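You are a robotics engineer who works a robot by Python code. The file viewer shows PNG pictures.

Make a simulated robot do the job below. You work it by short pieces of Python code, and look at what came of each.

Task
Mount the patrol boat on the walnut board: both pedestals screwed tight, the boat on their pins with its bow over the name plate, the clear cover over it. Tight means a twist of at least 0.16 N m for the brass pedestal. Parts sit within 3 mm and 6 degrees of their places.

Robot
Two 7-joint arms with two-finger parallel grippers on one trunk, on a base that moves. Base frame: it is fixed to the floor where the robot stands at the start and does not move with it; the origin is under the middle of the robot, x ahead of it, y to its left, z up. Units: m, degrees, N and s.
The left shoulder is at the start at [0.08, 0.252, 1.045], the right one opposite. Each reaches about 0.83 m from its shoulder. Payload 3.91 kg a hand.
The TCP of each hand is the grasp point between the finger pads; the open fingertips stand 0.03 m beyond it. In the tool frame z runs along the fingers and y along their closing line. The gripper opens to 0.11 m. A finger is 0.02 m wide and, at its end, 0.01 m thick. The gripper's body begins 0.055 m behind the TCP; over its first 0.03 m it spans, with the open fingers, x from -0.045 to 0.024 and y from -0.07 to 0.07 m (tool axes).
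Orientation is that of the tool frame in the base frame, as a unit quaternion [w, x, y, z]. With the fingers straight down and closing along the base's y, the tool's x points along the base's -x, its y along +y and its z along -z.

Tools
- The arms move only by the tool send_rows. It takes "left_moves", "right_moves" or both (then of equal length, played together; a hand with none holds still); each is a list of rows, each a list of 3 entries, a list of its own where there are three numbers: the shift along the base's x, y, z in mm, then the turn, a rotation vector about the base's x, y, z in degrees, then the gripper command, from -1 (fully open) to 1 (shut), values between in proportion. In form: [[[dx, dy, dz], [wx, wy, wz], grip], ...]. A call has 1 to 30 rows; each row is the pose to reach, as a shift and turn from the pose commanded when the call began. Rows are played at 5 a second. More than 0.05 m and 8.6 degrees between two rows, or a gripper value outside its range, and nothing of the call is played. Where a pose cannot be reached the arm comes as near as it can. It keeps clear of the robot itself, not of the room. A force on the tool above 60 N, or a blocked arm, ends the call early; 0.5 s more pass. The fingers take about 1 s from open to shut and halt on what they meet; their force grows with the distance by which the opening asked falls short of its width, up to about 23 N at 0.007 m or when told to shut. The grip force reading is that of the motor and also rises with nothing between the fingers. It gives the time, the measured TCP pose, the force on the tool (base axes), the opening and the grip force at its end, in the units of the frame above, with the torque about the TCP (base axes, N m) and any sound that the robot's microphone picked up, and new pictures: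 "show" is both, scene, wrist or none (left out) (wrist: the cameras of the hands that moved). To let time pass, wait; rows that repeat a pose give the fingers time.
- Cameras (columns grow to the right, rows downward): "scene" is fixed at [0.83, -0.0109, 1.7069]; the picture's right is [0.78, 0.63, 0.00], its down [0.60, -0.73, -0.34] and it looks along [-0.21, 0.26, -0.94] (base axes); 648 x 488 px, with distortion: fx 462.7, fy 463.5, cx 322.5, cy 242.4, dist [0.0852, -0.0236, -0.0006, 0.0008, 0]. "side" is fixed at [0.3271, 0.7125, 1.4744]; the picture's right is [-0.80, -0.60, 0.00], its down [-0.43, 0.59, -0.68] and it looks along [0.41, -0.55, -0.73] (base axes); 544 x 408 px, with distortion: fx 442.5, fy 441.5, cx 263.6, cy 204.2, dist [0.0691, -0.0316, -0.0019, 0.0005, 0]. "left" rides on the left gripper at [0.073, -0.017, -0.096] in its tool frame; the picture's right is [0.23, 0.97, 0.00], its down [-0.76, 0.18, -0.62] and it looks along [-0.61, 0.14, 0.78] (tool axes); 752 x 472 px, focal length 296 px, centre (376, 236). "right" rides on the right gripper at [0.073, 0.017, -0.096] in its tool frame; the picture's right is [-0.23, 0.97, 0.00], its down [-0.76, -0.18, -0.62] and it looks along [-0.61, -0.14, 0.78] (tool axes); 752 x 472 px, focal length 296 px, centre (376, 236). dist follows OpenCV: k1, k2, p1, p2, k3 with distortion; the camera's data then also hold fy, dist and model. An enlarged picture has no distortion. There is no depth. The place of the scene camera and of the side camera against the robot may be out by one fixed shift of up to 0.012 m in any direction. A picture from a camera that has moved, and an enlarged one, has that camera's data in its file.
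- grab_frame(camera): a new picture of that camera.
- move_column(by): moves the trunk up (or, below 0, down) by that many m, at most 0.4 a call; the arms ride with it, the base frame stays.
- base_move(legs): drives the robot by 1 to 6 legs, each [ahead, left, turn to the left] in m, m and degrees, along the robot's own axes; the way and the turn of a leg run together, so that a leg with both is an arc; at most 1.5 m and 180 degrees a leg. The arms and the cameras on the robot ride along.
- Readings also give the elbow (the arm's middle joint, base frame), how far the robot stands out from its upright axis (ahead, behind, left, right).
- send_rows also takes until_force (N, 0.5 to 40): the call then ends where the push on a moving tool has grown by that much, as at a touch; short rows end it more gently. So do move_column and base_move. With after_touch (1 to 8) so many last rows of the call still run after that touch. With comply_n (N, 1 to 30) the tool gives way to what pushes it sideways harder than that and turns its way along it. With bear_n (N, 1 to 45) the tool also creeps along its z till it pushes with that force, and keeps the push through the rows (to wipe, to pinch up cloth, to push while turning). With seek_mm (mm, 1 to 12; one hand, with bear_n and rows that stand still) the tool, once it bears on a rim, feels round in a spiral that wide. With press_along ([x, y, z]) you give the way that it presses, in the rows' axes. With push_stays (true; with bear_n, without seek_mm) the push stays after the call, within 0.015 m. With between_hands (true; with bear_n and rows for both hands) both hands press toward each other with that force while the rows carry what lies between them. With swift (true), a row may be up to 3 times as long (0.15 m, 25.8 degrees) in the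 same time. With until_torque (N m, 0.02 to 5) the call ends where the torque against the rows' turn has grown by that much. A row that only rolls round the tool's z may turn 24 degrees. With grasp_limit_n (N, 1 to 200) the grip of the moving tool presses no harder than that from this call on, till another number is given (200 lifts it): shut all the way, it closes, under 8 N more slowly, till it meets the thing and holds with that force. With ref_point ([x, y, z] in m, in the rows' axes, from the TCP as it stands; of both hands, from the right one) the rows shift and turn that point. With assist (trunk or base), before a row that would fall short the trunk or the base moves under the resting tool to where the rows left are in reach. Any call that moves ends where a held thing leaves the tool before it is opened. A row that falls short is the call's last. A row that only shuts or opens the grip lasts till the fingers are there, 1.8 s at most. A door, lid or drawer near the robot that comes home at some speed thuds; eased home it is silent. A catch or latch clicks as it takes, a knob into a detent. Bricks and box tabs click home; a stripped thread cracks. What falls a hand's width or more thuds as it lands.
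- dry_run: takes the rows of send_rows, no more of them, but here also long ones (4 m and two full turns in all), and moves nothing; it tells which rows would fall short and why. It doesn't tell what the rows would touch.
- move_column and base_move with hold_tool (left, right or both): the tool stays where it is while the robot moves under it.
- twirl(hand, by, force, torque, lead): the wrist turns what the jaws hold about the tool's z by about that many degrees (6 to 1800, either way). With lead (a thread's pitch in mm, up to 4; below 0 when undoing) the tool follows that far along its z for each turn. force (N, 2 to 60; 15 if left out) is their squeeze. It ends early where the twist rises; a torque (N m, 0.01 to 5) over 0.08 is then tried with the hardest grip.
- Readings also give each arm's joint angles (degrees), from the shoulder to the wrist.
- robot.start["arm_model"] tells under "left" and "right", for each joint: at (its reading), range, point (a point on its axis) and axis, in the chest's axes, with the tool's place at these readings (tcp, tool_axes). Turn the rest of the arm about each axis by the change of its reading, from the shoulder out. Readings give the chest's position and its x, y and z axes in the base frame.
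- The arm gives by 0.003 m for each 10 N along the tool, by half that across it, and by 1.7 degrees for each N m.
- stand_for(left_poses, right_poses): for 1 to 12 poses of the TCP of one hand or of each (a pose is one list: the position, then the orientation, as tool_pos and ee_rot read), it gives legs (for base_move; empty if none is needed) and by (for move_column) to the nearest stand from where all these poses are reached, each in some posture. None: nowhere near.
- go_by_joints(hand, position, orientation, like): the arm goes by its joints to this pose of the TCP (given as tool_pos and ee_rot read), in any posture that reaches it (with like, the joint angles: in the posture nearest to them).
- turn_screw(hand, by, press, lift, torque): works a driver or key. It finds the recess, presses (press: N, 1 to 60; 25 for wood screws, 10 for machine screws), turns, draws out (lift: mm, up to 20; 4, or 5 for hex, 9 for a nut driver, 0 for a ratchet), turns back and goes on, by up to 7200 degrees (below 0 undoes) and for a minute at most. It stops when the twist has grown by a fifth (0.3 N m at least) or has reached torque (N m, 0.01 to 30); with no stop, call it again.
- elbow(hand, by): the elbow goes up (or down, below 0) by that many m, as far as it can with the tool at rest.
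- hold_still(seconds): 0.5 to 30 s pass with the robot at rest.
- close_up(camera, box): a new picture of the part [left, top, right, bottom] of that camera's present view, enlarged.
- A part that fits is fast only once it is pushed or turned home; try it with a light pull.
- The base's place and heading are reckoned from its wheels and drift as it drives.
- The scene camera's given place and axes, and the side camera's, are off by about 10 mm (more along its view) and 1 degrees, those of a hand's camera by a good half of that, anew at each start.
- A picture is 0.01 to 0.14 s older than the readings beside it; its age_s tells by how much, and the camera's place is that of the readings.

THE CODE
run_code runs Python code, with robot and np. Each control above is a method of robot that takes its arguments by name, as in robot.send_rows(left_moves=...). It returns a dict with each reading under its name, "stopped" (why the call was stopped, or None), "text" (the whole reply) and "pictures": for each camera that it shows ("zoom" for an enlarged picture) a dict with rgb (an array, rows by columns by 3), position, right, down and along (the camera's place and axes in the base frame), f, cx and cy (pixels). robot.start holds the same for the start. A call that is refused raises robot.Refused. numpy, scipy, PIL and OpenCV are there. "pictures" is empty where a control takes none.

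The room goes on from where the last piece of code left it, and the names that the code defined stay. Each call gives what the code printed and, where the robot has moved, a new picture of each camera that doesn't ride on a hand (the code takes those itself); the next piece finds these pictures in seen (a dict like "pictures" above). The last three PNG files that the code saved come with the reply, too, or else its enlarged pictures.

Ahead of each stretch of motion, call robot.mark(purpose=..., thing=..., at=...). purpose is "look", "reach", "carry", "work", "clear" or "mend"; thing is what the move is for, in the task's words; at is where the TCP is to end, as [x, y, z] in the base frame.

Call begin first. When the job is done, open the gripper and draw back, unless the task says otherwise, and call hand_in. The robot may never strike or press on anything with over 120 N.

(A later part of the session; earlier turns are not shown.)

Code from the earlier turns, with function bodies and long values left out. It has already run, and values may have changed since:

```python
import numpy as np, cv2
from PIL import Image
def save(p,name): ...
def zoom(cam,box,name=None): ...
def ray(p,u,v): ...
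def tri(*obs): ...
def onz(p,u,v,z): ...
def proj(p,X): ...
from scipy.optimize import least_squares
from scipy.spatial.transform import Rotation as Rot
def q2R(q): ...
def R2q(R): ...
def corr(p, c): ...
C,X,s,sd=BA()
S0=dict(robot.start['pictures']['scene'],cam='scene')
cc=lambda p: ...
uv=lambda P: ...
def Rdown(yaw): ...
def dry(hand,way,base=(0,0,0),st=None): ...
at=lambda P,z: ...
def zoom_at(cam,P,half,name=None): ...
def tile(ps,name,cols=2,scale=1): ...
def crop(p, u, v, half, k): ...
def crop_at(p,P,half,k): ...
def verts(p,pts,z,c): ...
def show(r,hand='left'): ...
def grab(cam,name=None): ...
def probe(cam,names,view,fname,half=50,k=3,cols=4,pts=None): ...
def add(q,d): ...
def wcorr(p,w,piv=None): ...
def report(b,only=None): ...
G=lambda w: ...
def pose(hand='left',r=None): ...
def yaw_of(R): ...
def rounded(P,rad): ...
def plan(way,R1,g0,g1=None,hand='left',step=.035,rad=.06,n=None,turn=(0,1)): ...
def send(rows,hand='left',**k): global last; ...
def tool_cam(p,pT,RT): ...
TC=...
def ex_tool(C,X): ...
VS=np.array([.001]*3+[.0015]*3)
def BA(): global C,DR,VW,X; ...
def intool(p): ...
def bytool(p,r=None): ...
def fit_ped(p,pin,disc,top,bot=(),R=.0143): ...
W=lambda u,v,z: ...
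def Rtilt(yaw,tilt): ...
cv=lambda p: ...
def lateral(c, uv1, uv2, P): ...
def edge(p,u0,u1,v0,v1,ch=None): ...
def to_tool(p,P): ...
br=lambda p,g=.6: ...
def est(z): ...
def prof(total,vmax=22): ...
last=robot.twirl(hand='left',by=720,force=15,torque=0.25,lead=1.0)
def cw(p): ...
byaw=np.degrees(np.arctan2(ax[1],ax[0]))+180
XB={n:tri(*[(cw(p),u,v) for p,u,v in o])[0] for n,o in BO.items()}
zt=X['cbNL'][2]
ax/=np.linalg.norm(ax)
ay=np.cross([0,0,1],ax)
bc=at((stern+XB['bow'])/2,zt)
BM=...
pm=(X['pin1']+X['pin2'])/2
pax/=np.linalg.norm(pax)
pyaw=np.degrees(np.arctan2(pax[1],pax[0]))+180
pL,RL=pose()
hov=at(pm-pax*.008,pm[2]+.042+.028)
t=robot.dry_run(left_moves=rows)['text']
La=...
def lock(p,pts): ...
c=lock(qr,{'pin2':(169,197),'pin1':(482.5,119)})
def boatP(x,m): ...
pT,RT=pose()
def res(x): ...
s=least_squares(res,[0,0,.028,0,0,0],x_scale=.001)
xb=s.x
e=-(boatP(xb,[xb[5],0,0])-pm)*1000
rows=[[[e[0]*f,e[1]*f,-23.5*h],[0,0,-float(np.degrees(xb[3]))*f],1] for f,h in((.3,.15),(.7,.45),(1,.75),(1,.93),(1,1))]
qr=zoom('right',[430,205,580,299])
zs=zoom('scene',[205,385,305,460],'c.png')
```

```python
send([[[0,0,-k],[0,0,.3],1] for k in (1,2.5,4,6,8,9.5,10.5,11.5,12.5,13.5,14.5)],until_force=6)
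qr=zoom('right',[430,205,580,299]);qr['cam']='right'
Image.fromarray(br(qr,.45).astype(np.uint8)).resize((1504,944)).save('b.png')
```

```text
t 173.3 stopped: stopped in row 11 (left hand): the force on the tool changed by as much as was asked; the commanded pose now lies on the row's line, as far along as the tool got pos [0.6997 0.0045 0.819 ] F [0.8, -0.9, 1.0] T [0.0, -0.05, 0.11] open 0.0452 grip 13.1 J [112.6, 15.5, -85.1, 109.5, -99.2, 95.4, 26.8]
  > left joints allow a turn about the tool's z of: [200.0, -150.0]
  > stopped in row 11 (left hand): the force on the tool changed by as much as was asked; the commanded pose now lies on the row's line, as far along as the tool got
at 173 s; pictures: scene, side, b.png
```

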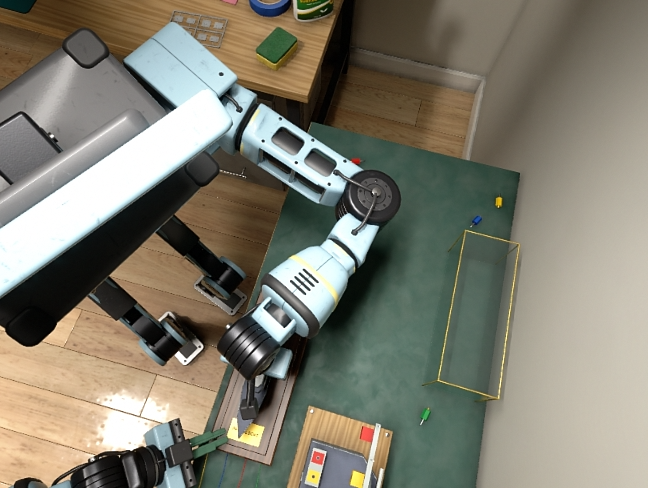

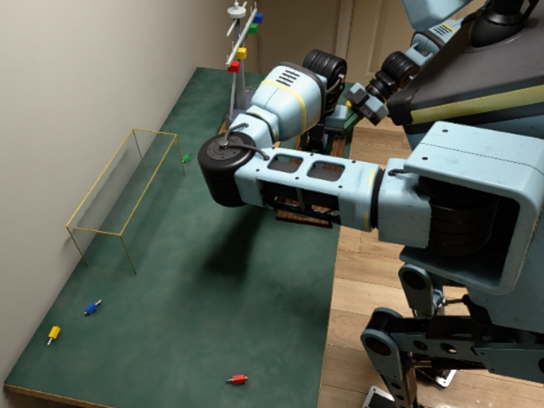

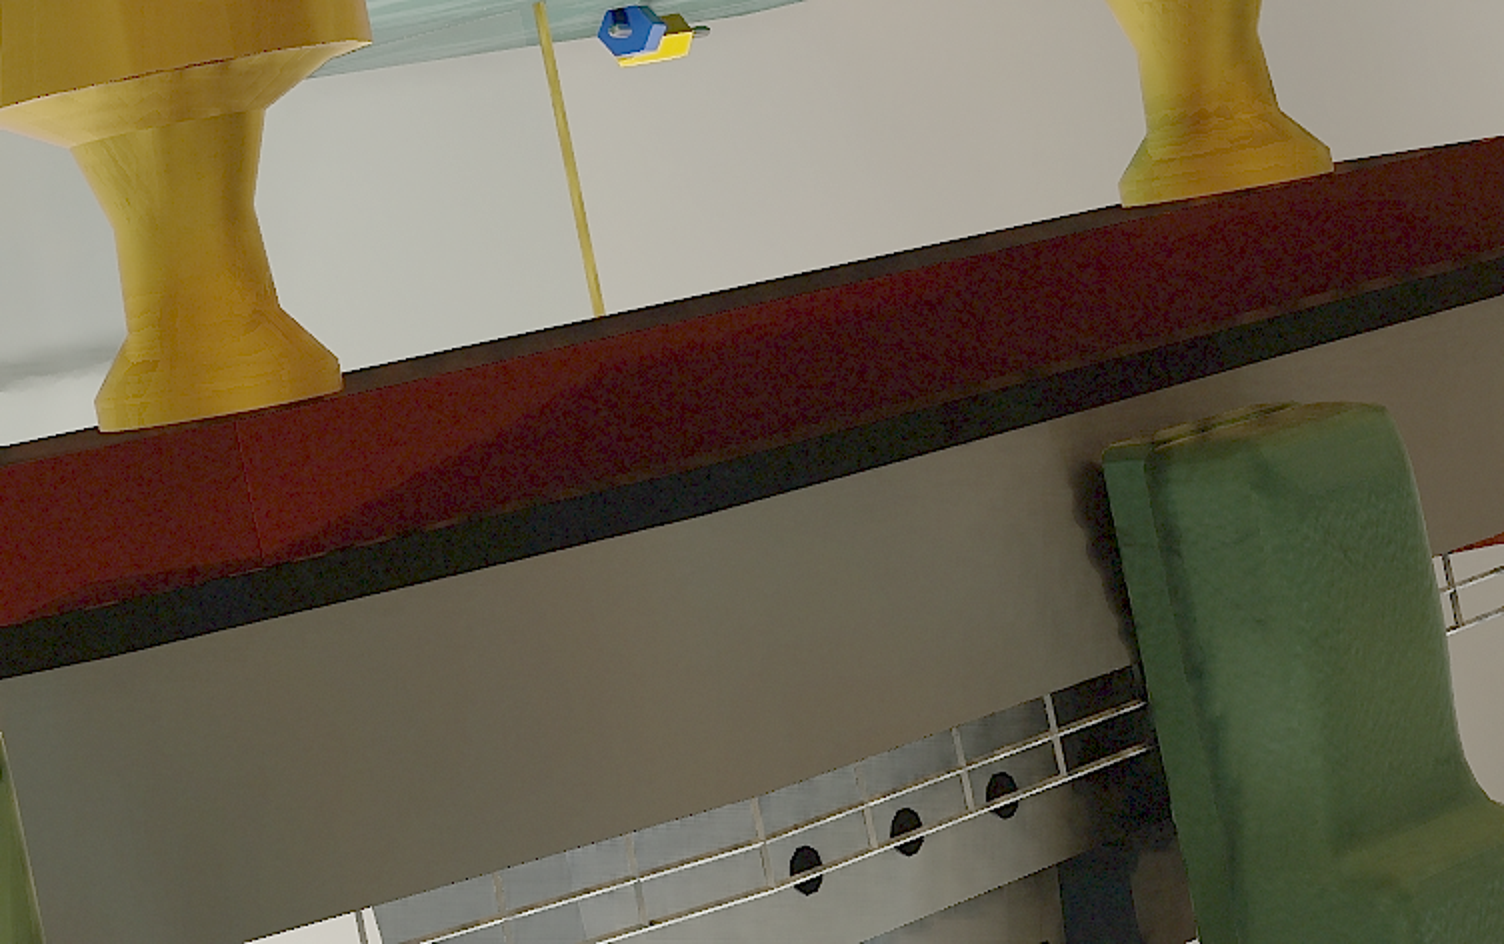

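```python
cov=np.mean([X[n] for n in('cNL','cFL','cFR','cNR')],0);cax=X['cNR']+X['cFR']-X['cNL']-X['cFL'];cax[2]=0;cax/=np.linalg.norm(cax);cyaw=np.degrees(np.arctan2(cax[1],cax[0]))+180
print(uv(cov),cyaw,'table back',uv(onz(cc(S0),520,173,zt)),uv(onz(cc(S0),478,487,zt)))
pL,_=pose();pR,_=pose('right')
robot.mark(purpose='clear',thing='patrol boat',at=at(pL,.90).tolist())
send([[[0,0,0],[0,0,0],G(.07)]],grasp_limit_n=200)
pL,_=pose();hov=at(cov,cov[2]+.03+.008)
n=20
rl=plan([at(pL,.925),W(.74,-.16,.925),at(hov,.915),hov],Rdown(cyaw),G(.07),-1,rad=.025,n=n)
rr=plan([pR+[0,-.005,.035],pR+[0,-.10,.055]],None,G(.004),hand='right',n=10,rad=.03);rr+=[rr[-1]]*(n-10)
t=robot.dry_run(left_moves=rl,right_moves=rr)['text'];print(t)
if t.startswith('every'):
    robot.mark(purpose='reach',thing='clear cover',at=at(cov,cov[2]-.012).tolist())
    last=robot.send_rows(left_moves=rl,right_moves=rr);print(last['text'])
    La=grab('left','a.png');Ra=grab('right','b.png')
    zoom('scene',[190,275,350,475],'c.png')
```

```text
[ 1.0082 -0.0795  0.8467] 113.77460572805947 table back [1.0858 0.3152 0.7198] [ 1.0859 -0.3775  0.7198]
t 174.1 stopped: None pos [0.6972 0.0049 0.8186] F [0.1, -0.4, -0.4] T [-0.03, -0.03, 0.01] open 0.0702 grip 0.0 J [112.6, 15.5, -85.1, 109.6, -99.2, 95.5, 26.9]
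  > left joints allow a turn about the tool's z of: [200.0, -150.0]
right hand would fall short: row 6, 7, 8, 9, 10, 11, 12, 13, 14, 15, 16, 17, 18, 19, 20 (row 6: joint 3, 7 at its end (1 is at the shoulder); short by 0.007 m and 0.0 degrees; another posture of the arm reaches the last pose; with assist the robot looks for a place from which the rows are in reach)
at 174 s; pictures: scene, side
```

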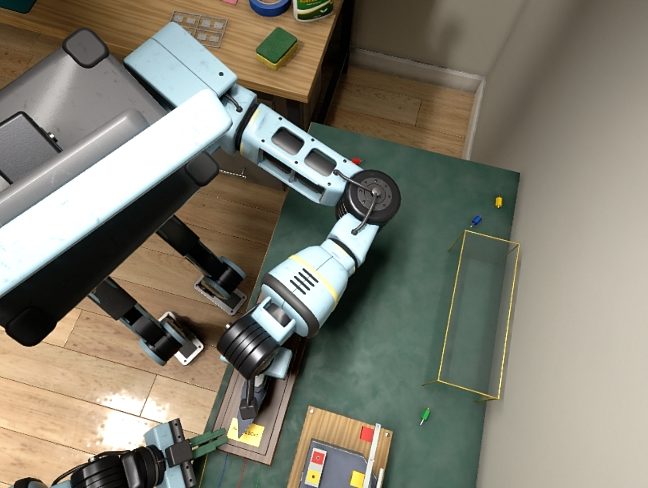

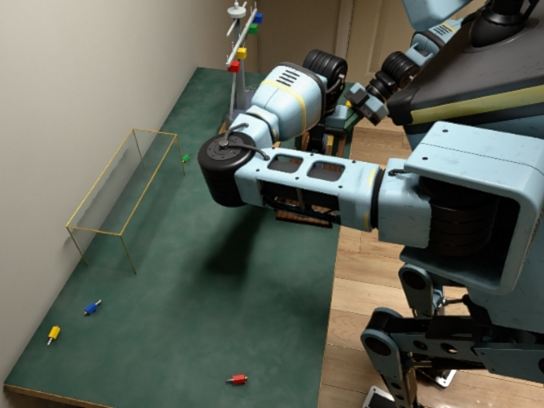

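```python
for yw,tl in((52,42),(45,40),(40,35),(30,30)):
    rr=plan([pR+[0,-.008,.04],pR+[0,-.10,.06]],Rtilt(yw,tl),G(.004),hand='right',n=10,rad=.03);rr+=[rr[-1]]*(n-10)
    t=robot.dry_run(left_moves=rl,right_moves=rr)['text'];print(yw,tl,t)
    if t.startswith('every'):break
if t.startswith('every'):
    robot.mark(purpose='reach',thing='clear cover',at=at(cov,cov[2]-.012).tolist())
    last=robot.send_rows(left_moves=rl,right_moves=rr);print(last['text'])
    La=grab('left','a.png');Ra=grab('right','b.png')
    zoom('scene',[190,275,350,475],'c.png')
```

```text
52 42 every row is in reach
time: 178.7
left_tool_pos: [0.9561, 0.3387, 0.8854]
left_ee_rot: [0.001, 0.839, -0.544, -0.002]
left_ft_force: [1.1, 0.0, -0.6]
left_torque: [0.0, 0.01, 0.02]
left_opening: 0.1089
left_gripper_force: 0.0
left_joint angles: [122.9, 33.4, -81.6, 52.9, -95.2, 96.4, -46.9]
left_elbow: [0.6548, 0.4105, 1.0445]
right_tool_pos: [0.7127, -0.2568, 0.822]
right_ee_rot: [0.317, -0.407, 0.843, 0.152]
right_ft_force: [0.1, 0.2, 0.2]
right_torque: [0.02, -0.01, -0.03]
right_opening: 0.0041
right_gripper_force: 0.1
right_joint angles: [159.4, 78.1, -146.3, 135.4, -105.7, 29.4, -172.3]
right_elbow: [0.4466, -0.5748, 1.0711]
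left joints allow a turn about the tool's z of: [120.0, -220.0]
right joints allow a turn about the tool's z of: [350.0, 0.0]
trunk travel left (down, up): [-0.306, 0.209]
robot x, y, heading: [0.2795, 0.0012, -0.2]
stands out: [0.742, 0.315, 0.477, 0.648]
chest position: [0.3472, 0.0, 1.055]
chest axes: [[0.8353, 0.0005, -0.5497], [-0.0006, 1.0, 0.0], [0.5497, 0.0003, 0.8353]]
at 179 s; pictures: scene, side, a.png, b.png, c.png
```

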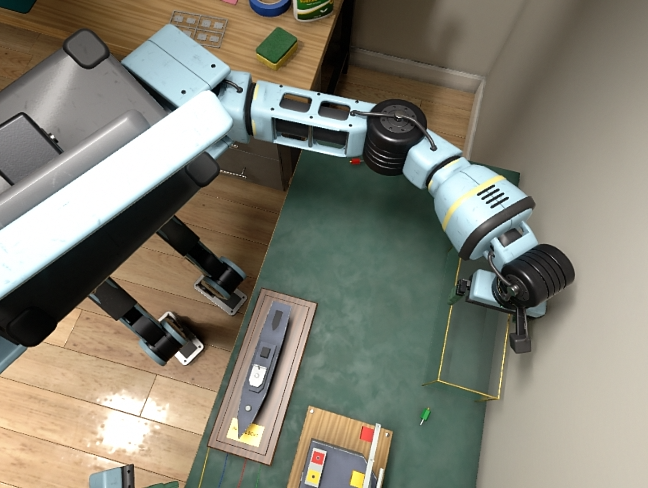

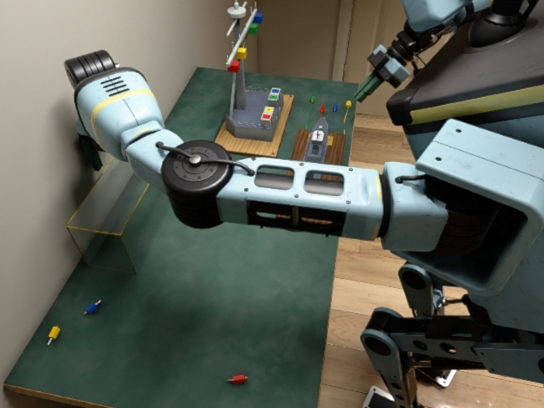

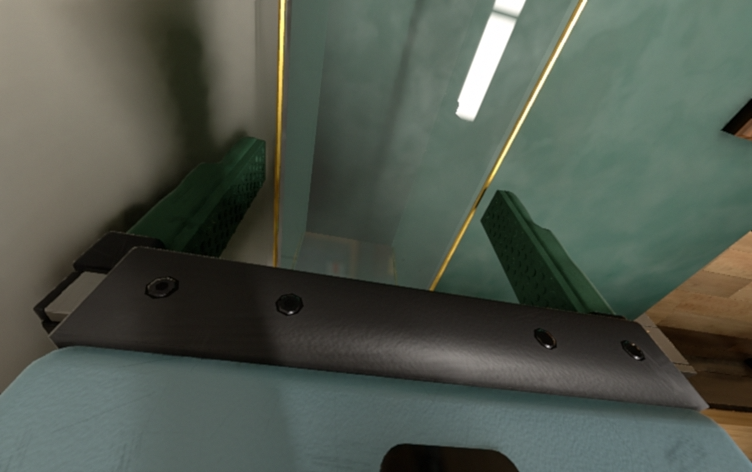

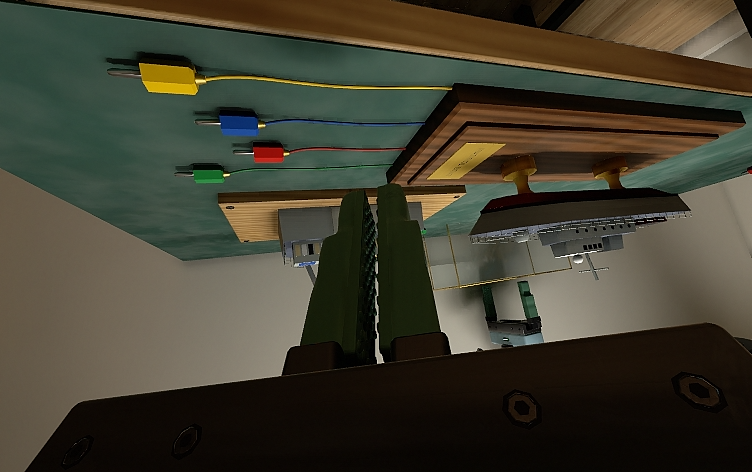

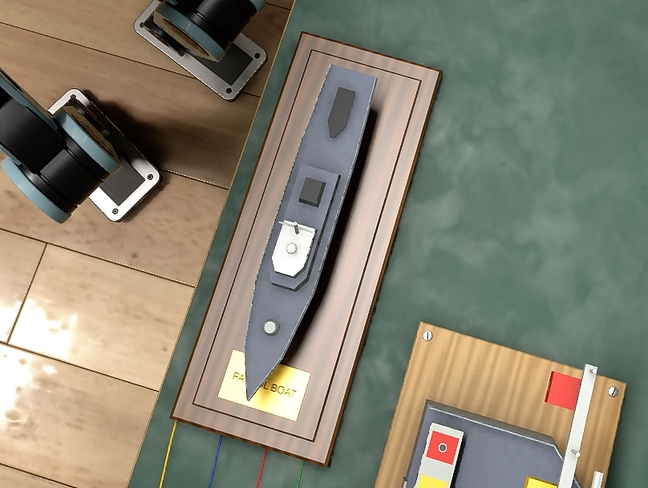

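```python
def rod_pts(p,step=12):
    a=p['rgb'].astype(float);y=(a[...,0]-a[...,2])/(a.sum(2)+30)*3;m=y>.55;out=[]
    for v in range(4,a.shape[0]-4,step):
        i=np.flatnonzero(m[v])
        if 4<len(i)<90 and i[-1]-i[0]<len(i)+6: out.append(((i[0]+i[-1])/2,v,i[-1]-i[0]+1))
    return out
def cover_in_tool(width,boxes=None):
    boxes=boxes or [(-1,[200,0,360,100]),(-1,[200,85,360,185]),(-1,[200,160,360,260]),(1,[480,0,640,100]),(1,[430,90,590,190]),(1,[380,185,540,285])]
    D=[];ims=[]
    for sg,bx in boxes:
        p=zoom('left',bx);q=intool(p);im=p['rgb'].copy().astype(np.uint8)
        for u,v,w in rod_pts(p): D.append((sg,*ray(q,u,v)));cv2.circle(im,(int(u),v),2,(255,0,255),-1)
        ims.append(cv2.resize(im,None,fx=.66,fy=.66))
    tile(ims,'a.png',3)
    def res(x):
        R=Rot.from_rotvec([x[4],x[3],x[2]]).as_matrix();r=[]
        for sg,o,d in D:
            P=np.array([0,x[0],x[1]])+R@[0,sg*width/2,0];nn=np.cross(d,R[:,0]);r.append((P-o)@nn/np.linalg.norm(nn)/.0001)
        return np.r_[r,(x[4]-roll0)/.004]
    RT=pose()[1];dn=RT.T@[0,0,-1];roll0=-dn[1]
    s=least_squares(res,[0,.04,0,0,0],x_scale=.001,loss='soft_l1');x=s.x
    print('y,z mm',x[:2]*1000,'yaw,pitch,roll (tool)',np.degrees(x[2:]),'roll0',np.degrees(roll0),'n',len(D),'rms',np.std(s.fun)*.1);return x
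cwid=(np.linalg.norm(X['cNL']-X['cFL'])+np.linalg.norm(X['cNR']-X['cFR']))/2;print(cwid,np.linalg.norm(X['cNL']-X['cNR']))
xc=cover_in_tool(cwid)
pT,RT=pose();print(RT.T@(cov-pT))
qs=probe('scene',['cNR','cFR','cbNR','cbFR'],None,'b.png',half=50,k=3)
zoom('right',[440,250,580,345],'c.png')
```

```text
0.105981199934613 0.3002641814237574
y,z mm [ 0.7509 38.7145] yaw,pitch,roll (tool) [ 0.1077 -0.4694  0.2069] roll0 0.22084841132418198 n 195 rms 0.11216107972996335
[-0.0022  0.0027  0.0387]
at 179 s; pictures: a.png, b.png, c.png
```

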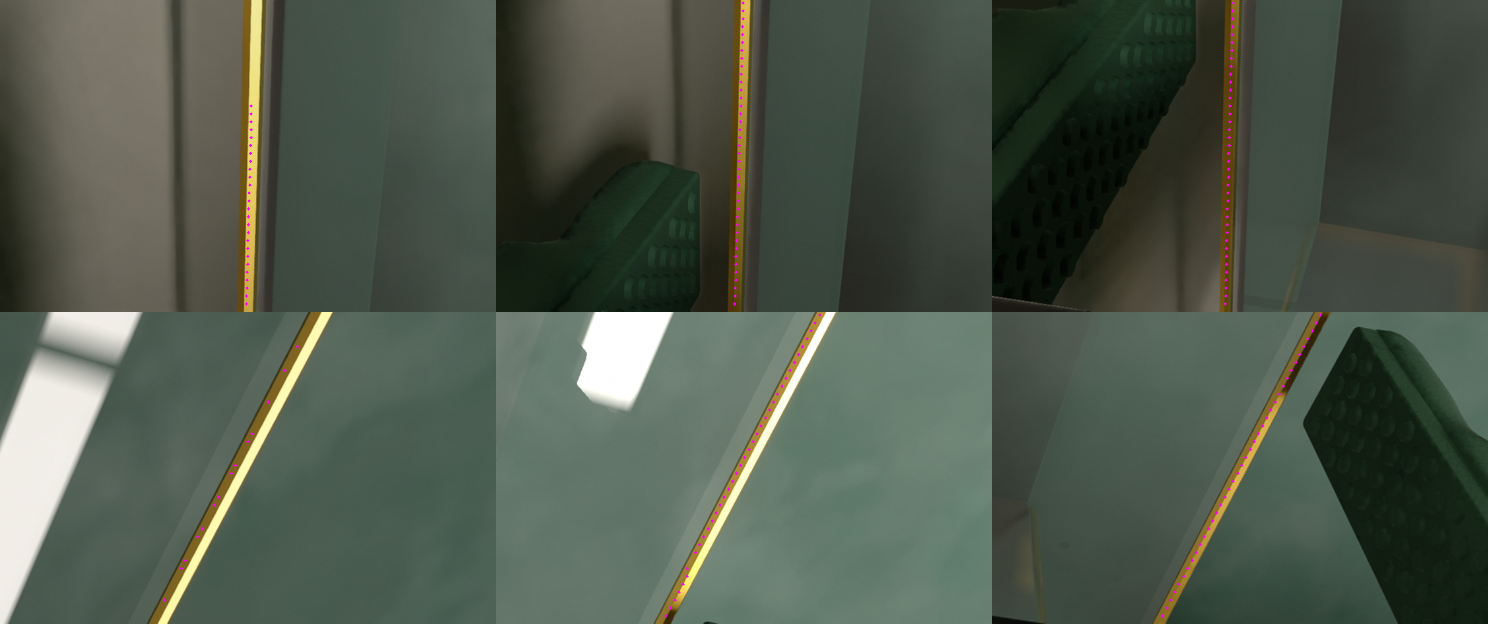

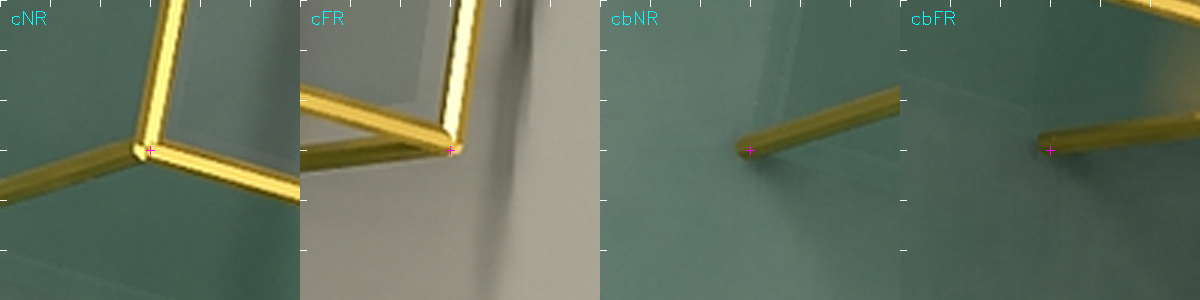

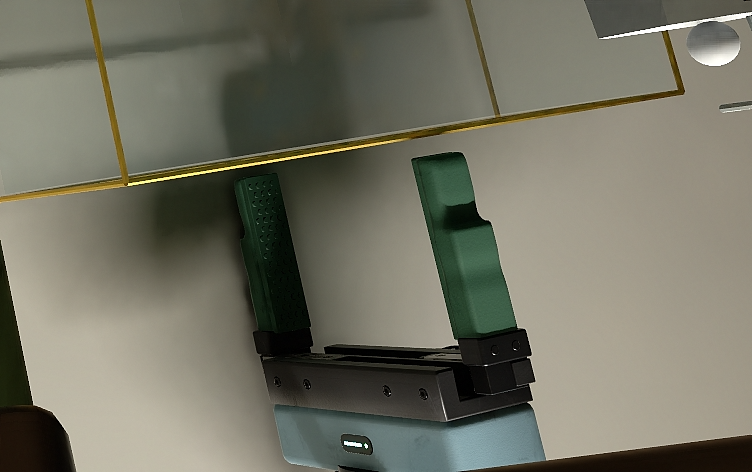

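```python
pT,RT=pose();d=RT@np.array([-1.3,0.9,0]);
robot.mark(purpose='reach',thing='clear cover',at=at(cov,cov[2]-.012).tolist())
send([[[d[0],d[1],-k],[0,0,-.1],-1] for k in (2,5,8,11,15,20,25,30,35,40,45,49,50.5)],until_force=4)
xc=cover_in_tool(cwid,[(-1,[170,0,330,100]),(-1,[170,40,330,140]),(1,[560,0,720,100]),(1,[500,90,660,190])])
La=grab('left','b.png');zoom('right',[440,235,580,330],'c.png')
```

```text
t 181.6 stopped: None pos [0.9536 0.3399 0.8342] F [0.0, 0.7, 0.5] T [-0.01, -0.02, -0.01] open 0.1089 grip 0.1 J [118.1, 34.0, -82.3, 53.7, -96.3, 91.5, -46.7]
  > left joints allow a turn about the tool's z of: [120.0, -220.0]
y,z mm [  0.1534 -13.1651] yaw,pitch,roll (tool) [0.1983 0.0936 0.2214] roll0 0.22084841132418198 n 156 rms 0.010604249824839857
at 182 s; pictures: scene, side, a.png, b.png, c.png
```

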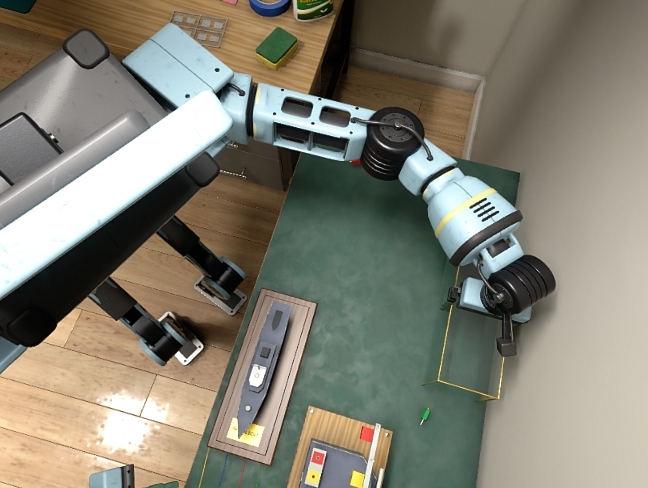

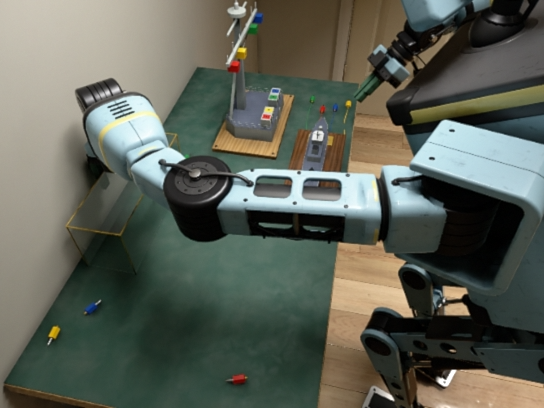

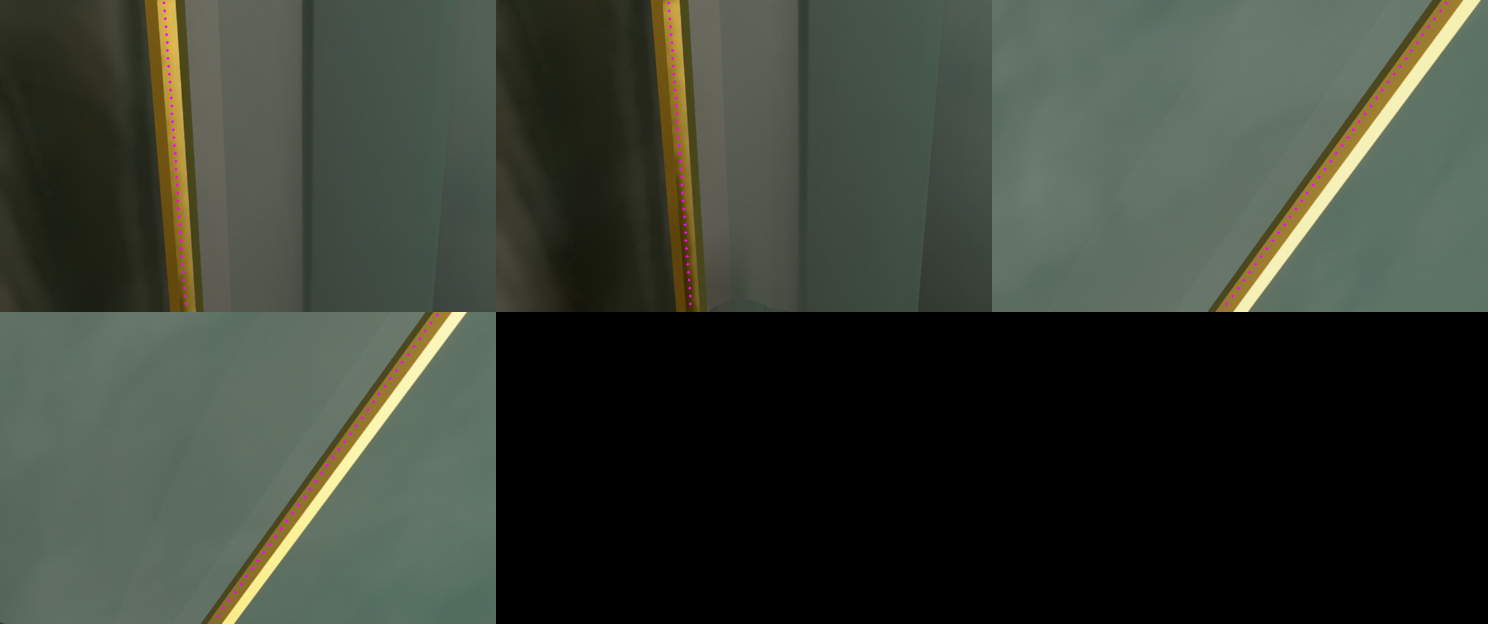

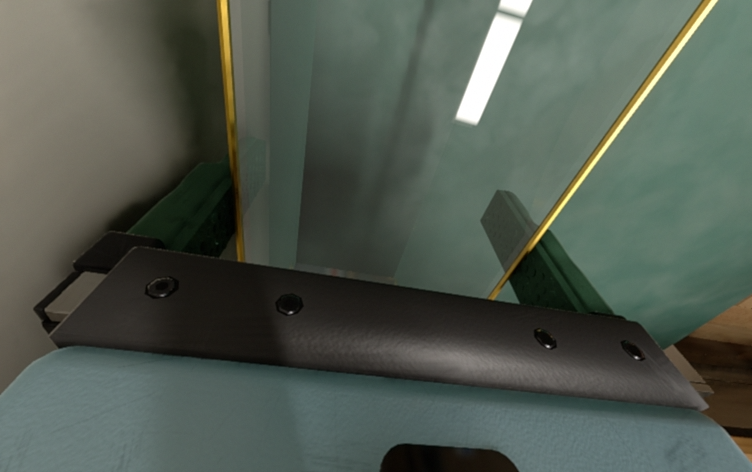

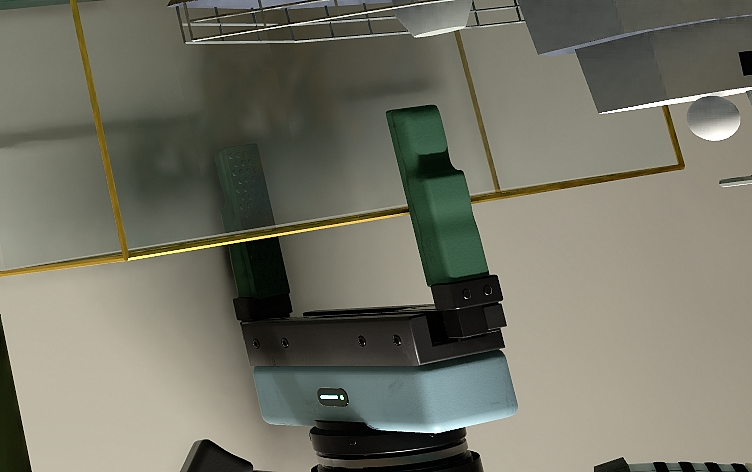

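```python
send([[[0,0,0],[0,0,0],1]])
if last['left_opening']>.095 and last['left_gripper_force']>15:
    pL,_=pose();a=uv(pL);hov=at(pm,.992)
    rows=plan([W(a[0]-.006,a[1],a[2]+.06),W(.69,-.095,1.0),hov],[0,0,pyaw-cyaw],1,rad=.07,step=.028)
    t=robot.dry_run(left_moves=rows)['text'];print(len(rows),t)
    if t.startswith('every'):
        robot.mark(purpose='carry',thing='clear cover',at=at(pm,.85).tolist())
        send(rows);print(last['left_elbow'])
        La=grab('left','a.png');Ra=grab('right','b.png');zoom('scene',[150,275,350,487],'c.png')
```

```text
t 182.6 stopped: None pos [0.9535 0.3398 0.8341] F [1.3, 0.1, 0.5] T [-0.12, 0.04, 0.06] open 0.1059 grip 22.9 J [118.0, 34.0, -82.3, 53.8, -96.3, 91.4, -46.7]
  > left joints allow a turn about the tool's z of: [120.0, -220.0]
26 every row is in reach
t 188.1 stopped: None pos [ 0.7025 -0.0004  0.9933] F [-0.3, -0.7, -5.0] T [0.0, -0.02, 0.02] open 0.1058 grip 22.8 J [136.9, 13.9, -80.8, 103.2, -73.8, 98.9, 25.6]
  > left joints allow a turn about the tool's z of: [200.0, -160.0]
[0.6832, 0.3043, 1.1274]
at 188 s; pictures: scene, side, a.png, b.png, c.png
```

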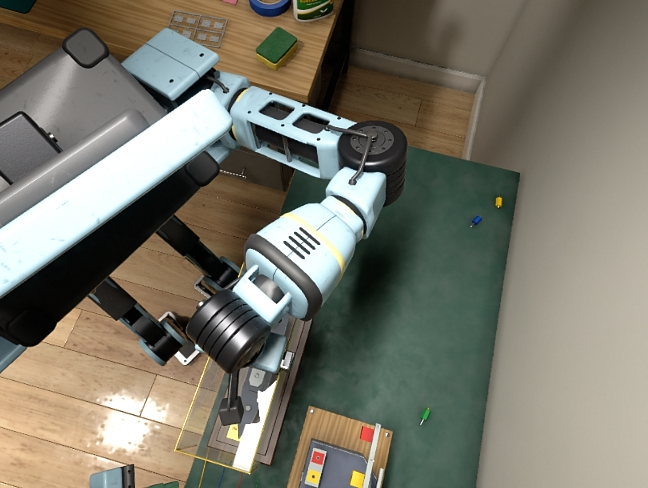

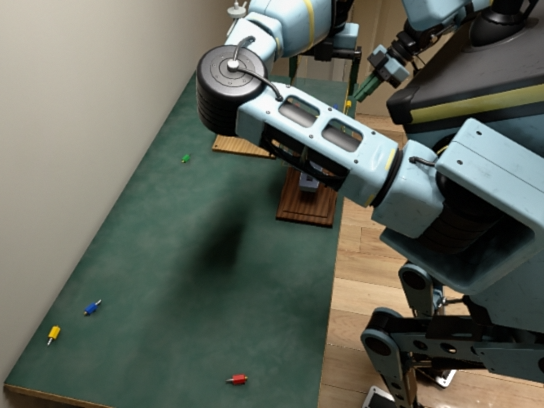

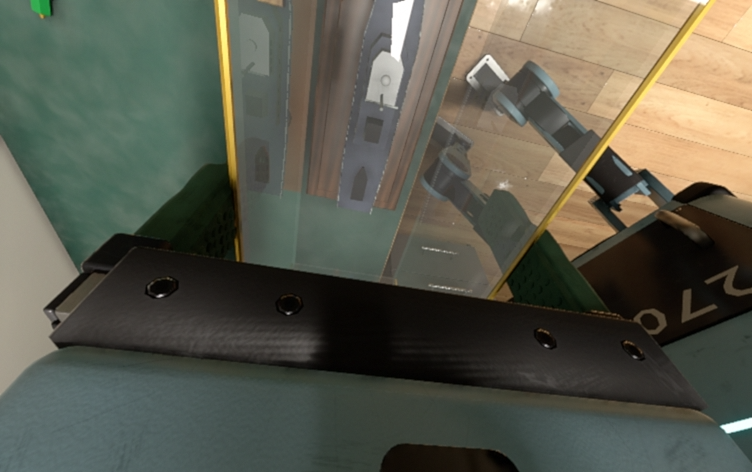

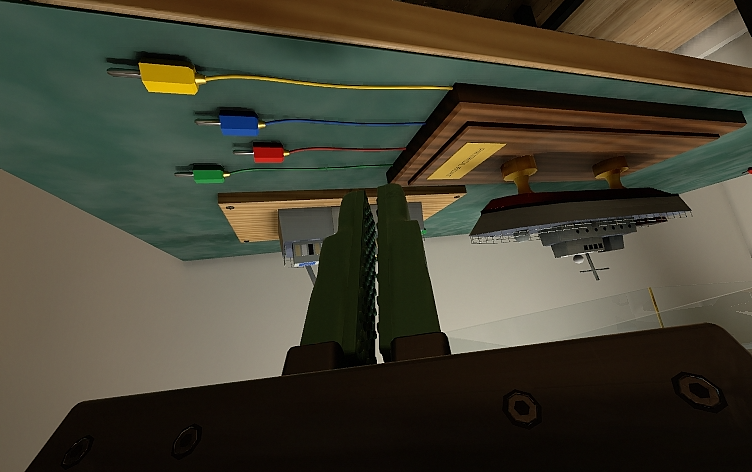

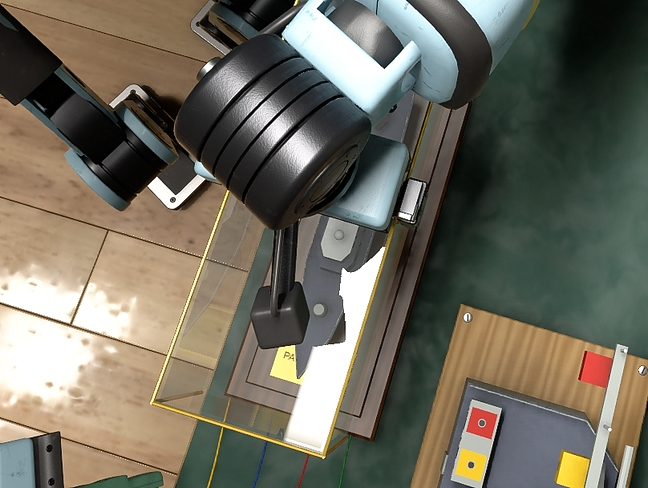

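```python
pay=np.cross([0,0,1],pax)
def BP(a,b_,z): return at(pm+pax*a+pay*b_,z)
ztop=pm[2]-.042;print(ztop,zt)
pts={'NR':BP(.146,-.049,ztop-.002),'NL':BP(-.146,-.049,ztop-.002),'FR':BP(.146,.049,ztop-.002),'FL':BP(-.146,.049,ztop-.002)}
qb=probe('right',['NR','NL','FR'],'R6','a.png',half=125,k=2,cols=3,pts=pts)
Image.fromarray(br({'rgb':np.array(Image.open('a.png'))},.55).astype(np.uint8)).save('a.png')
qd=probe('side',['NL','FL'],None,'b.png',half=50,k=4,cols=2,pts=pts)
pT,RT=pose()
cp={'tNR':pT+RT@[.15,.053,-.0135],'tFR':pT+RT@[.15,-.053,-.0135],'bFR':pT+RT@[.15,-.053,.1135],'FR':pts['FR']}
qs=probe('scene',list(cp),None,'c.png',half=50,k=3,pts=cp)
```

```text
0.7417774244644207 0.7198013320806601
at 188 s; pictures: a.png, b.png, c.png
```

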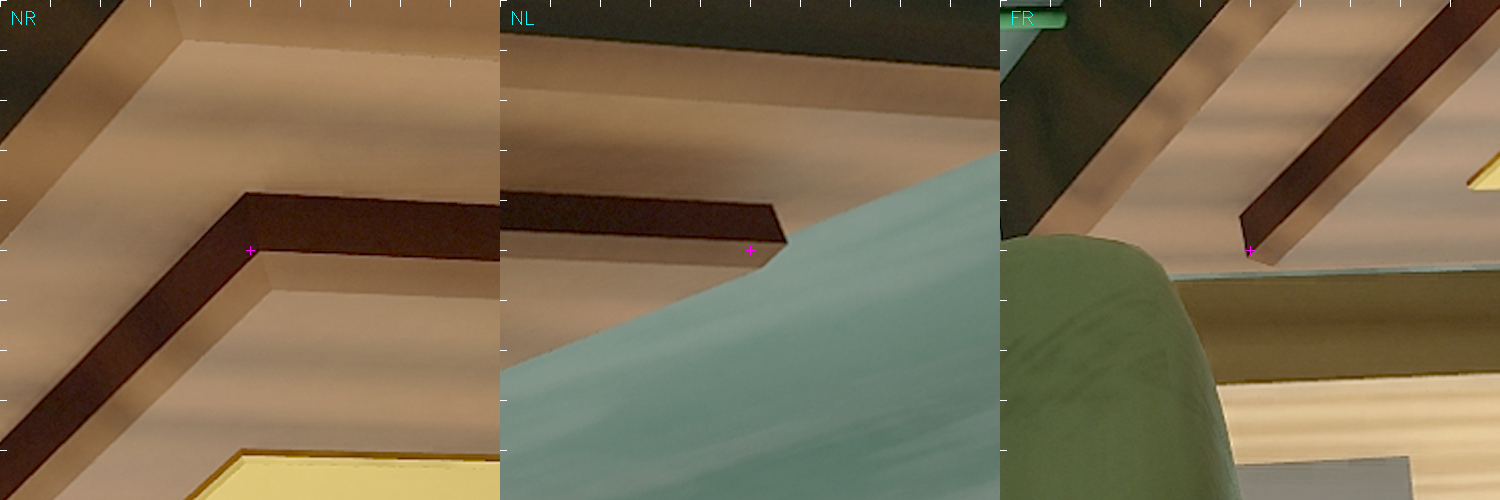

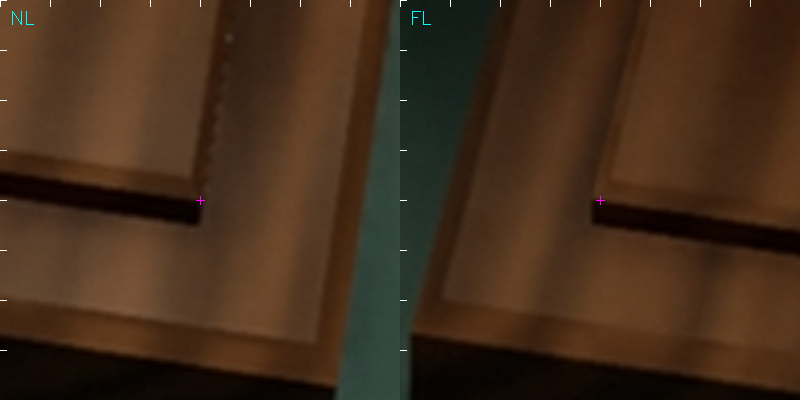

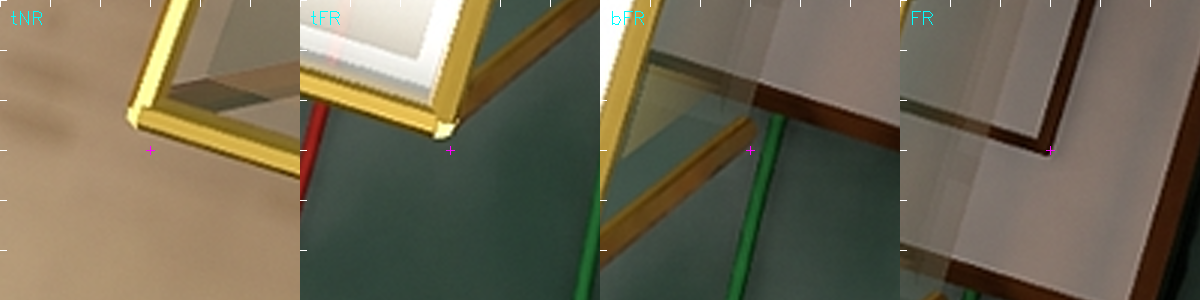

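```python
cR=cc(qb['NR'])
def res(x):
    c=wcorr(cR,x[:6]);c={k:c[k] for k in TC};a,b_,z1_,z0_=x[6:];r=list(x[:6]/VS/1.5)+[(a-.146)/.0005,(b_-.049)/.0005,(z1_-ztop+.002)/.0005]
    for n,sa,sb,o1,o0 in(('NR',1,-1,(256,251),(247,192)),('NL',-1,-1,(288,243),(273,204)),('FR',1,1,(247,258),(239,216))):
        r+=list((proj({**qb[n],**c},BP(sa*a,sb*b_,z1_))-o1)/2)+list((proj({**qb[n],**c},BP(sa*a,sb*b_,z0_))-o0)/2)
    for p,sa,sb,o in((qd['NL'],-1,-1,(201,201)),(qd['FL'],-1,1,(192,201)),(qs['FR'],1,1,(149,157))): r+=list((proj(cc(p),BP(sa*a,sb*b_,z1_))-o)/4)
    return r
s=least_squares(res,[0]*6+[.146,.049,ztop-.002,ztop-.006],x_scale=.001);print(s.x*1000,np.round(s.fun,1))
cR6={k:wcorr(cR,s.x[:6])[k] for k in TC};zledge=s.x[9]
A=[onz(cc(qs[n]),*o,cp[n][2]) for n,o in(('tNR',(141,116)),('tFR',(145,123)),('bFR',(147,128)))]
ab=lambda P:np.array([(P-pm)@pax,(P-pm)@pay])*1000
print([ab(P) for P in A],ab(pT))
ea=(ab(A[0])[0]+ab(A[1])[0]+2*ab(A[2])[0])/4-150;eb=((ab(A[0])[1]+ab(A[1])[1])/2+ab(A[2])[1]-53)/2;print(ea,eb)
tg=at(pT-(pax*ea+pay*eb)/1000,ztop+.005+.1135)
send(plan([at(tg,.94),tg],None,1,step=.014))
pT,RT=pose()
cp={'bNR':BP(.15,-.053,ztop+.005),'bNL':BP(-.15,-.053,ztop+.005),'bFR':BP(.15,.053,ztop+.005),'bFL':BP(-.15,.053,ztop+.005)}
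for n in list(cp):cp['t'+n[1:]]=cp[n]+[0,0,.127]
qb2=probe('right',['bNR','bNL','bFR'],'R6','a.png',half=125,k=2,cols=3,pts=cp)
Image.fromarray(br({'rgb':np.array(Image.open('a.png'))},.6).astype(np.uint8)).save('a.png')
qd2=probe('side',['bNL','bFL'],None,'b.png',half=50,k=4,cols=2,pts=cp)
qs2=probe('scene',['tNR','tFR','bNR','bFR'],None,'c.png',half=50,k=3,pts=cp)
```

```text
[  0.8688   0.9993  -1.3111   2.0745  -0.2662  -1.18   146.4702  49.3499
 740.0662 736.5498] [ 0.6  0.7 -0.9  0.9 -0.1 -0.5  0.9  0.7  0.6  1.  -0.5 -1.4  0.1  0.3
  0.2 -0.4  0.2  0.2 -0.1  0.4  0.3  0.6  0.3  0.9  0.   0.6 -0.2]
[array([148.6133, -52.7029]), array([148.4451,  53.8798]), array([148.1727,  53.5177])] [0.2941 0.9744]
-1.6490666949745219 0.5530812902606463
t 191.0 stopped: None pos [ 0.7032 -0.0032  0.8584] F [-1.3, 0.4, -4.5] T [0.01, 0.0, 0.01] open 0.1058 grip 22.9 J [125.7, 14.5, -91.6, 108.2, -87.9, 88.3, 27.6]
  > left joints allow a turn about the tool's z of: [200.0, -140.0]
at 191 s; pictures: scene, side, a.png, b.png, c.png
```

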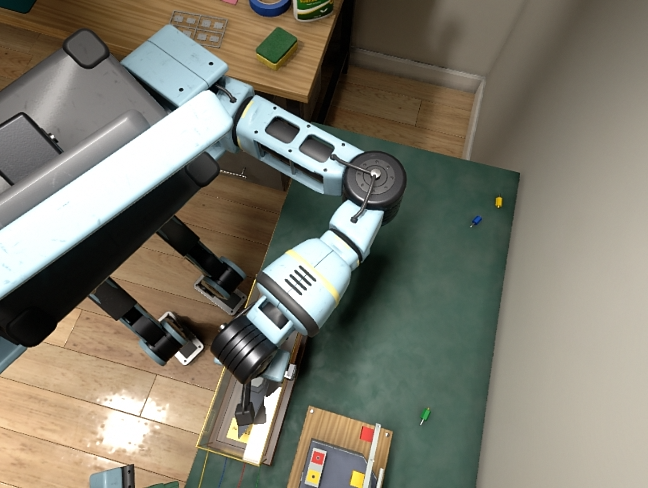

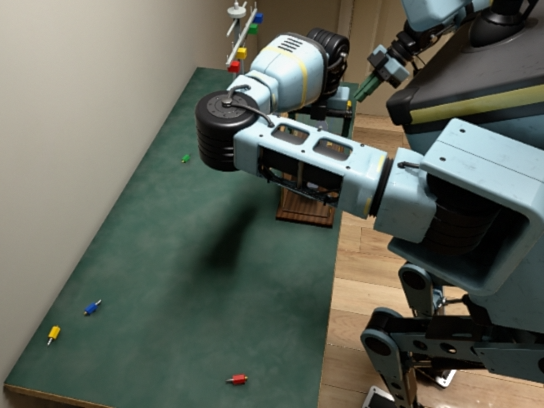

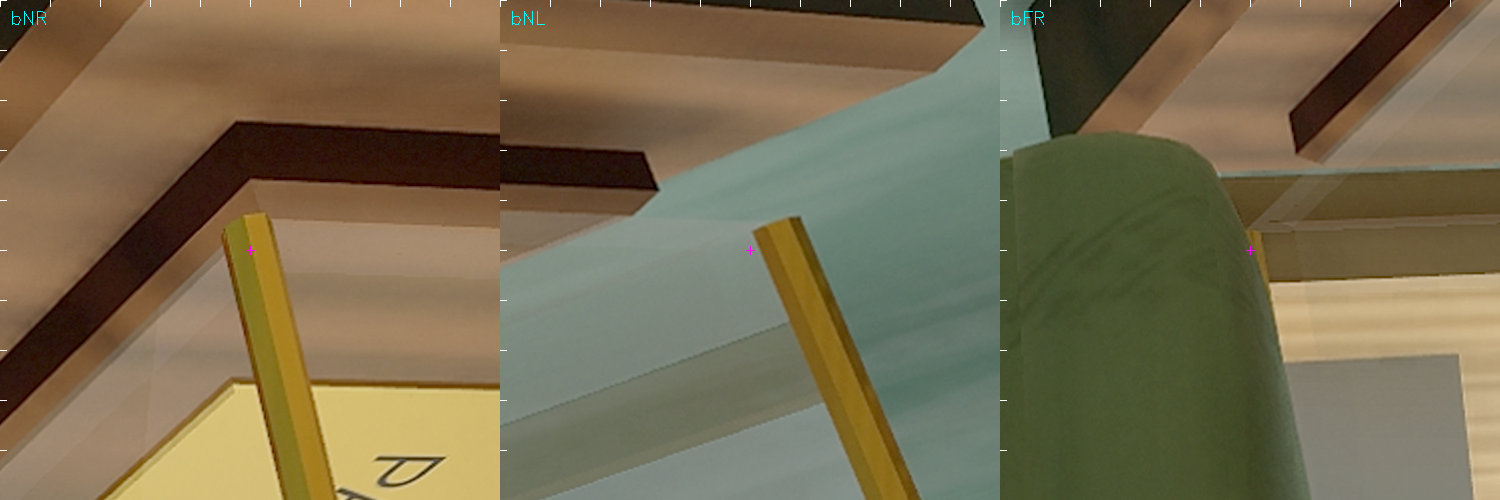

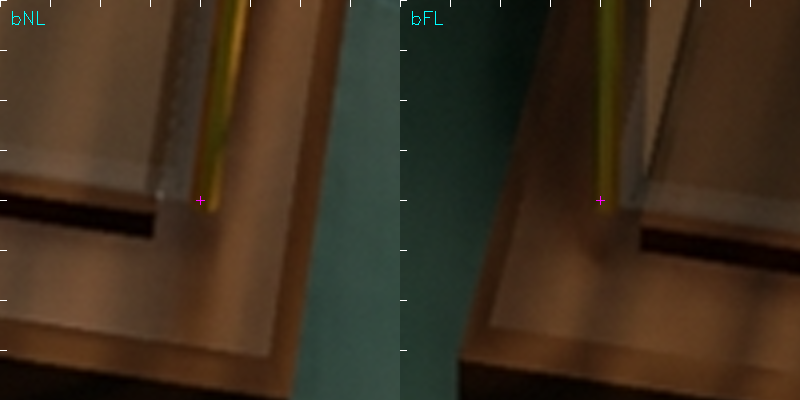

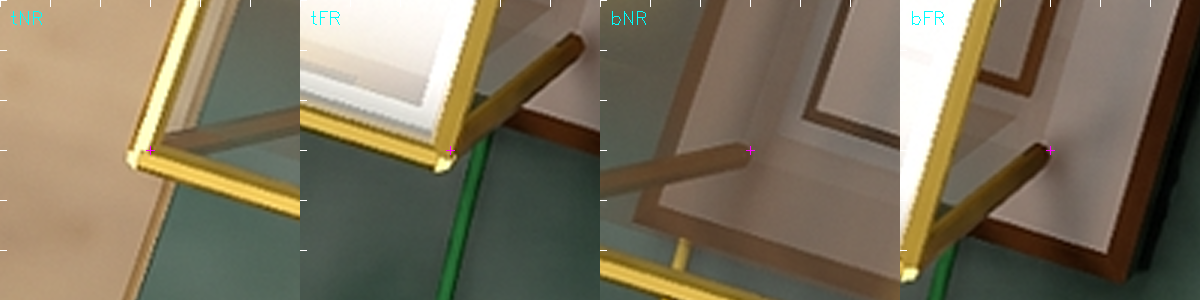

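```python
Rb=np.stack([pax,pay,[0,0,1]],1)
def covP(x,sa,sb,h=0): return at(pm,zledge)+Rb@(x[:3]+Rot.from_rotvec(x[3:6]).as_matrix()@[sa*.15,sb*.053,h])
def res(x):
    r=[]
    for n,sa,sb,o,sg in(('bNR',1,-1,(246,224),3),('bNL',-1,-1,(276,225),3),('bFR',1,1,(245,234),5)): r+=list((proj({**qb2[n],**cR6},covP(x,sa,sb))-o)/sg)
    for n,sa,sb,o in(('bNL',-1,-1,(205,206)),('bFL',-1,1,(207,209))): r+=list((proj(cc(qd2[n]),covP(x,sa,sb))-o)/5)
    for n,sa,sb,h,o in(('tNR',1,-1,.127,(141,156)),('tFR',1,1,.127,(143,159)),('bNR',1,-1,0,(142,153)),('bFR',1,1,0,(141,153))): r+=list((proj(cc(qs2[n]),covP(x,sa,sb,h))-o)/3.5)
    return r
s=least_squares(res,[0,0,.01,0,0,0],x_scale=.001);xv=s.x;print(xv[:3]*1000,np.degrees(xv[3:]),np.round(s.fun,1))
print(proj({**qb2['bNR'],**cR6},BP(.14647,-.04935,.74007)),proj({**qb2['bNL'],**cR6},BP(-.14647,-.04935,.74007)))
```

```text
[ 0.8614 -0.5869  8.9446] [-0.0438 -0.0303 -0.0236] [ 1.  -0.4  0.1 -0.3 -0.3  0.4  0.1 -0.5  0.  -1.   0.9  0.2 -0.1 -0.6
  0.4  0.9  0.4  1. ]
[248.3058 178.5999] [159.9979 190.8762]
at 191 s; pictures: none, as the robot has not moved
```

```python
d=-(pax*xv[0]+pay*xv[1])*1000
robot.mark(purpose='carry',thing='clear cover',at=at(pm,.85).tolist())
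send([[[d[0],d[1],-k],[0,0,0],1] for k in (1,2.5,4.5,6.5,8,9.5,11,12,13,14,15,16)],until_force=12)
qb2=probe('right',['bNR','bNL','bFR'],'R6','a.png',half=125,k=2,cols=3,pts={n:at(P,zledge) for n,P in cp.items()})
Image.fromarray(br({'rgb':np.array(Image.open('a.png'))},.6).astype(np.uint8)).save('a.png')
for n,sa,sb in(('bNR',1,-1),('bNL',-1,-1),('bFR',1,1)): print(n,proj({**qb2[n],**cR6},covP(np.zeros(6),sa,sb)))
qd2=probe('side',['bNL','bFL'],None,'b.png',half=50,k=4,cols=2,pts={n:at(P,zledge) for n,P in cp.items()})
```

```text
t 193.8 stopped: stopped in row 12 (left hand): the force on the tool changed by as much as was asked; the commanded pose now lies on the row's line, as far along as the tool got pos [ 0.7025 -0.0025  0.8485] F [0.5, 0.2, -3.0] T [-0.01, -0.05, -0.06] open 0.1058 grip 22.8 J [124.9, 14.7, -92.3, 108.3, -89.0, 87.8, 27.4]
  > left joints allow a turn about the tool's z of: [200.0, -140.0]
  > stopped in row 12 (left hand): the force on the tool changed by as much as was asked; the commanded pose now lies on the row's line, as far along as the tool got
bNR [261.3269 246.9566]
bNL [281.5949 240.8324]
bFR [253.8396 251.6944]
at 194 s; pictures: scene, side, a.png, b.png
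```

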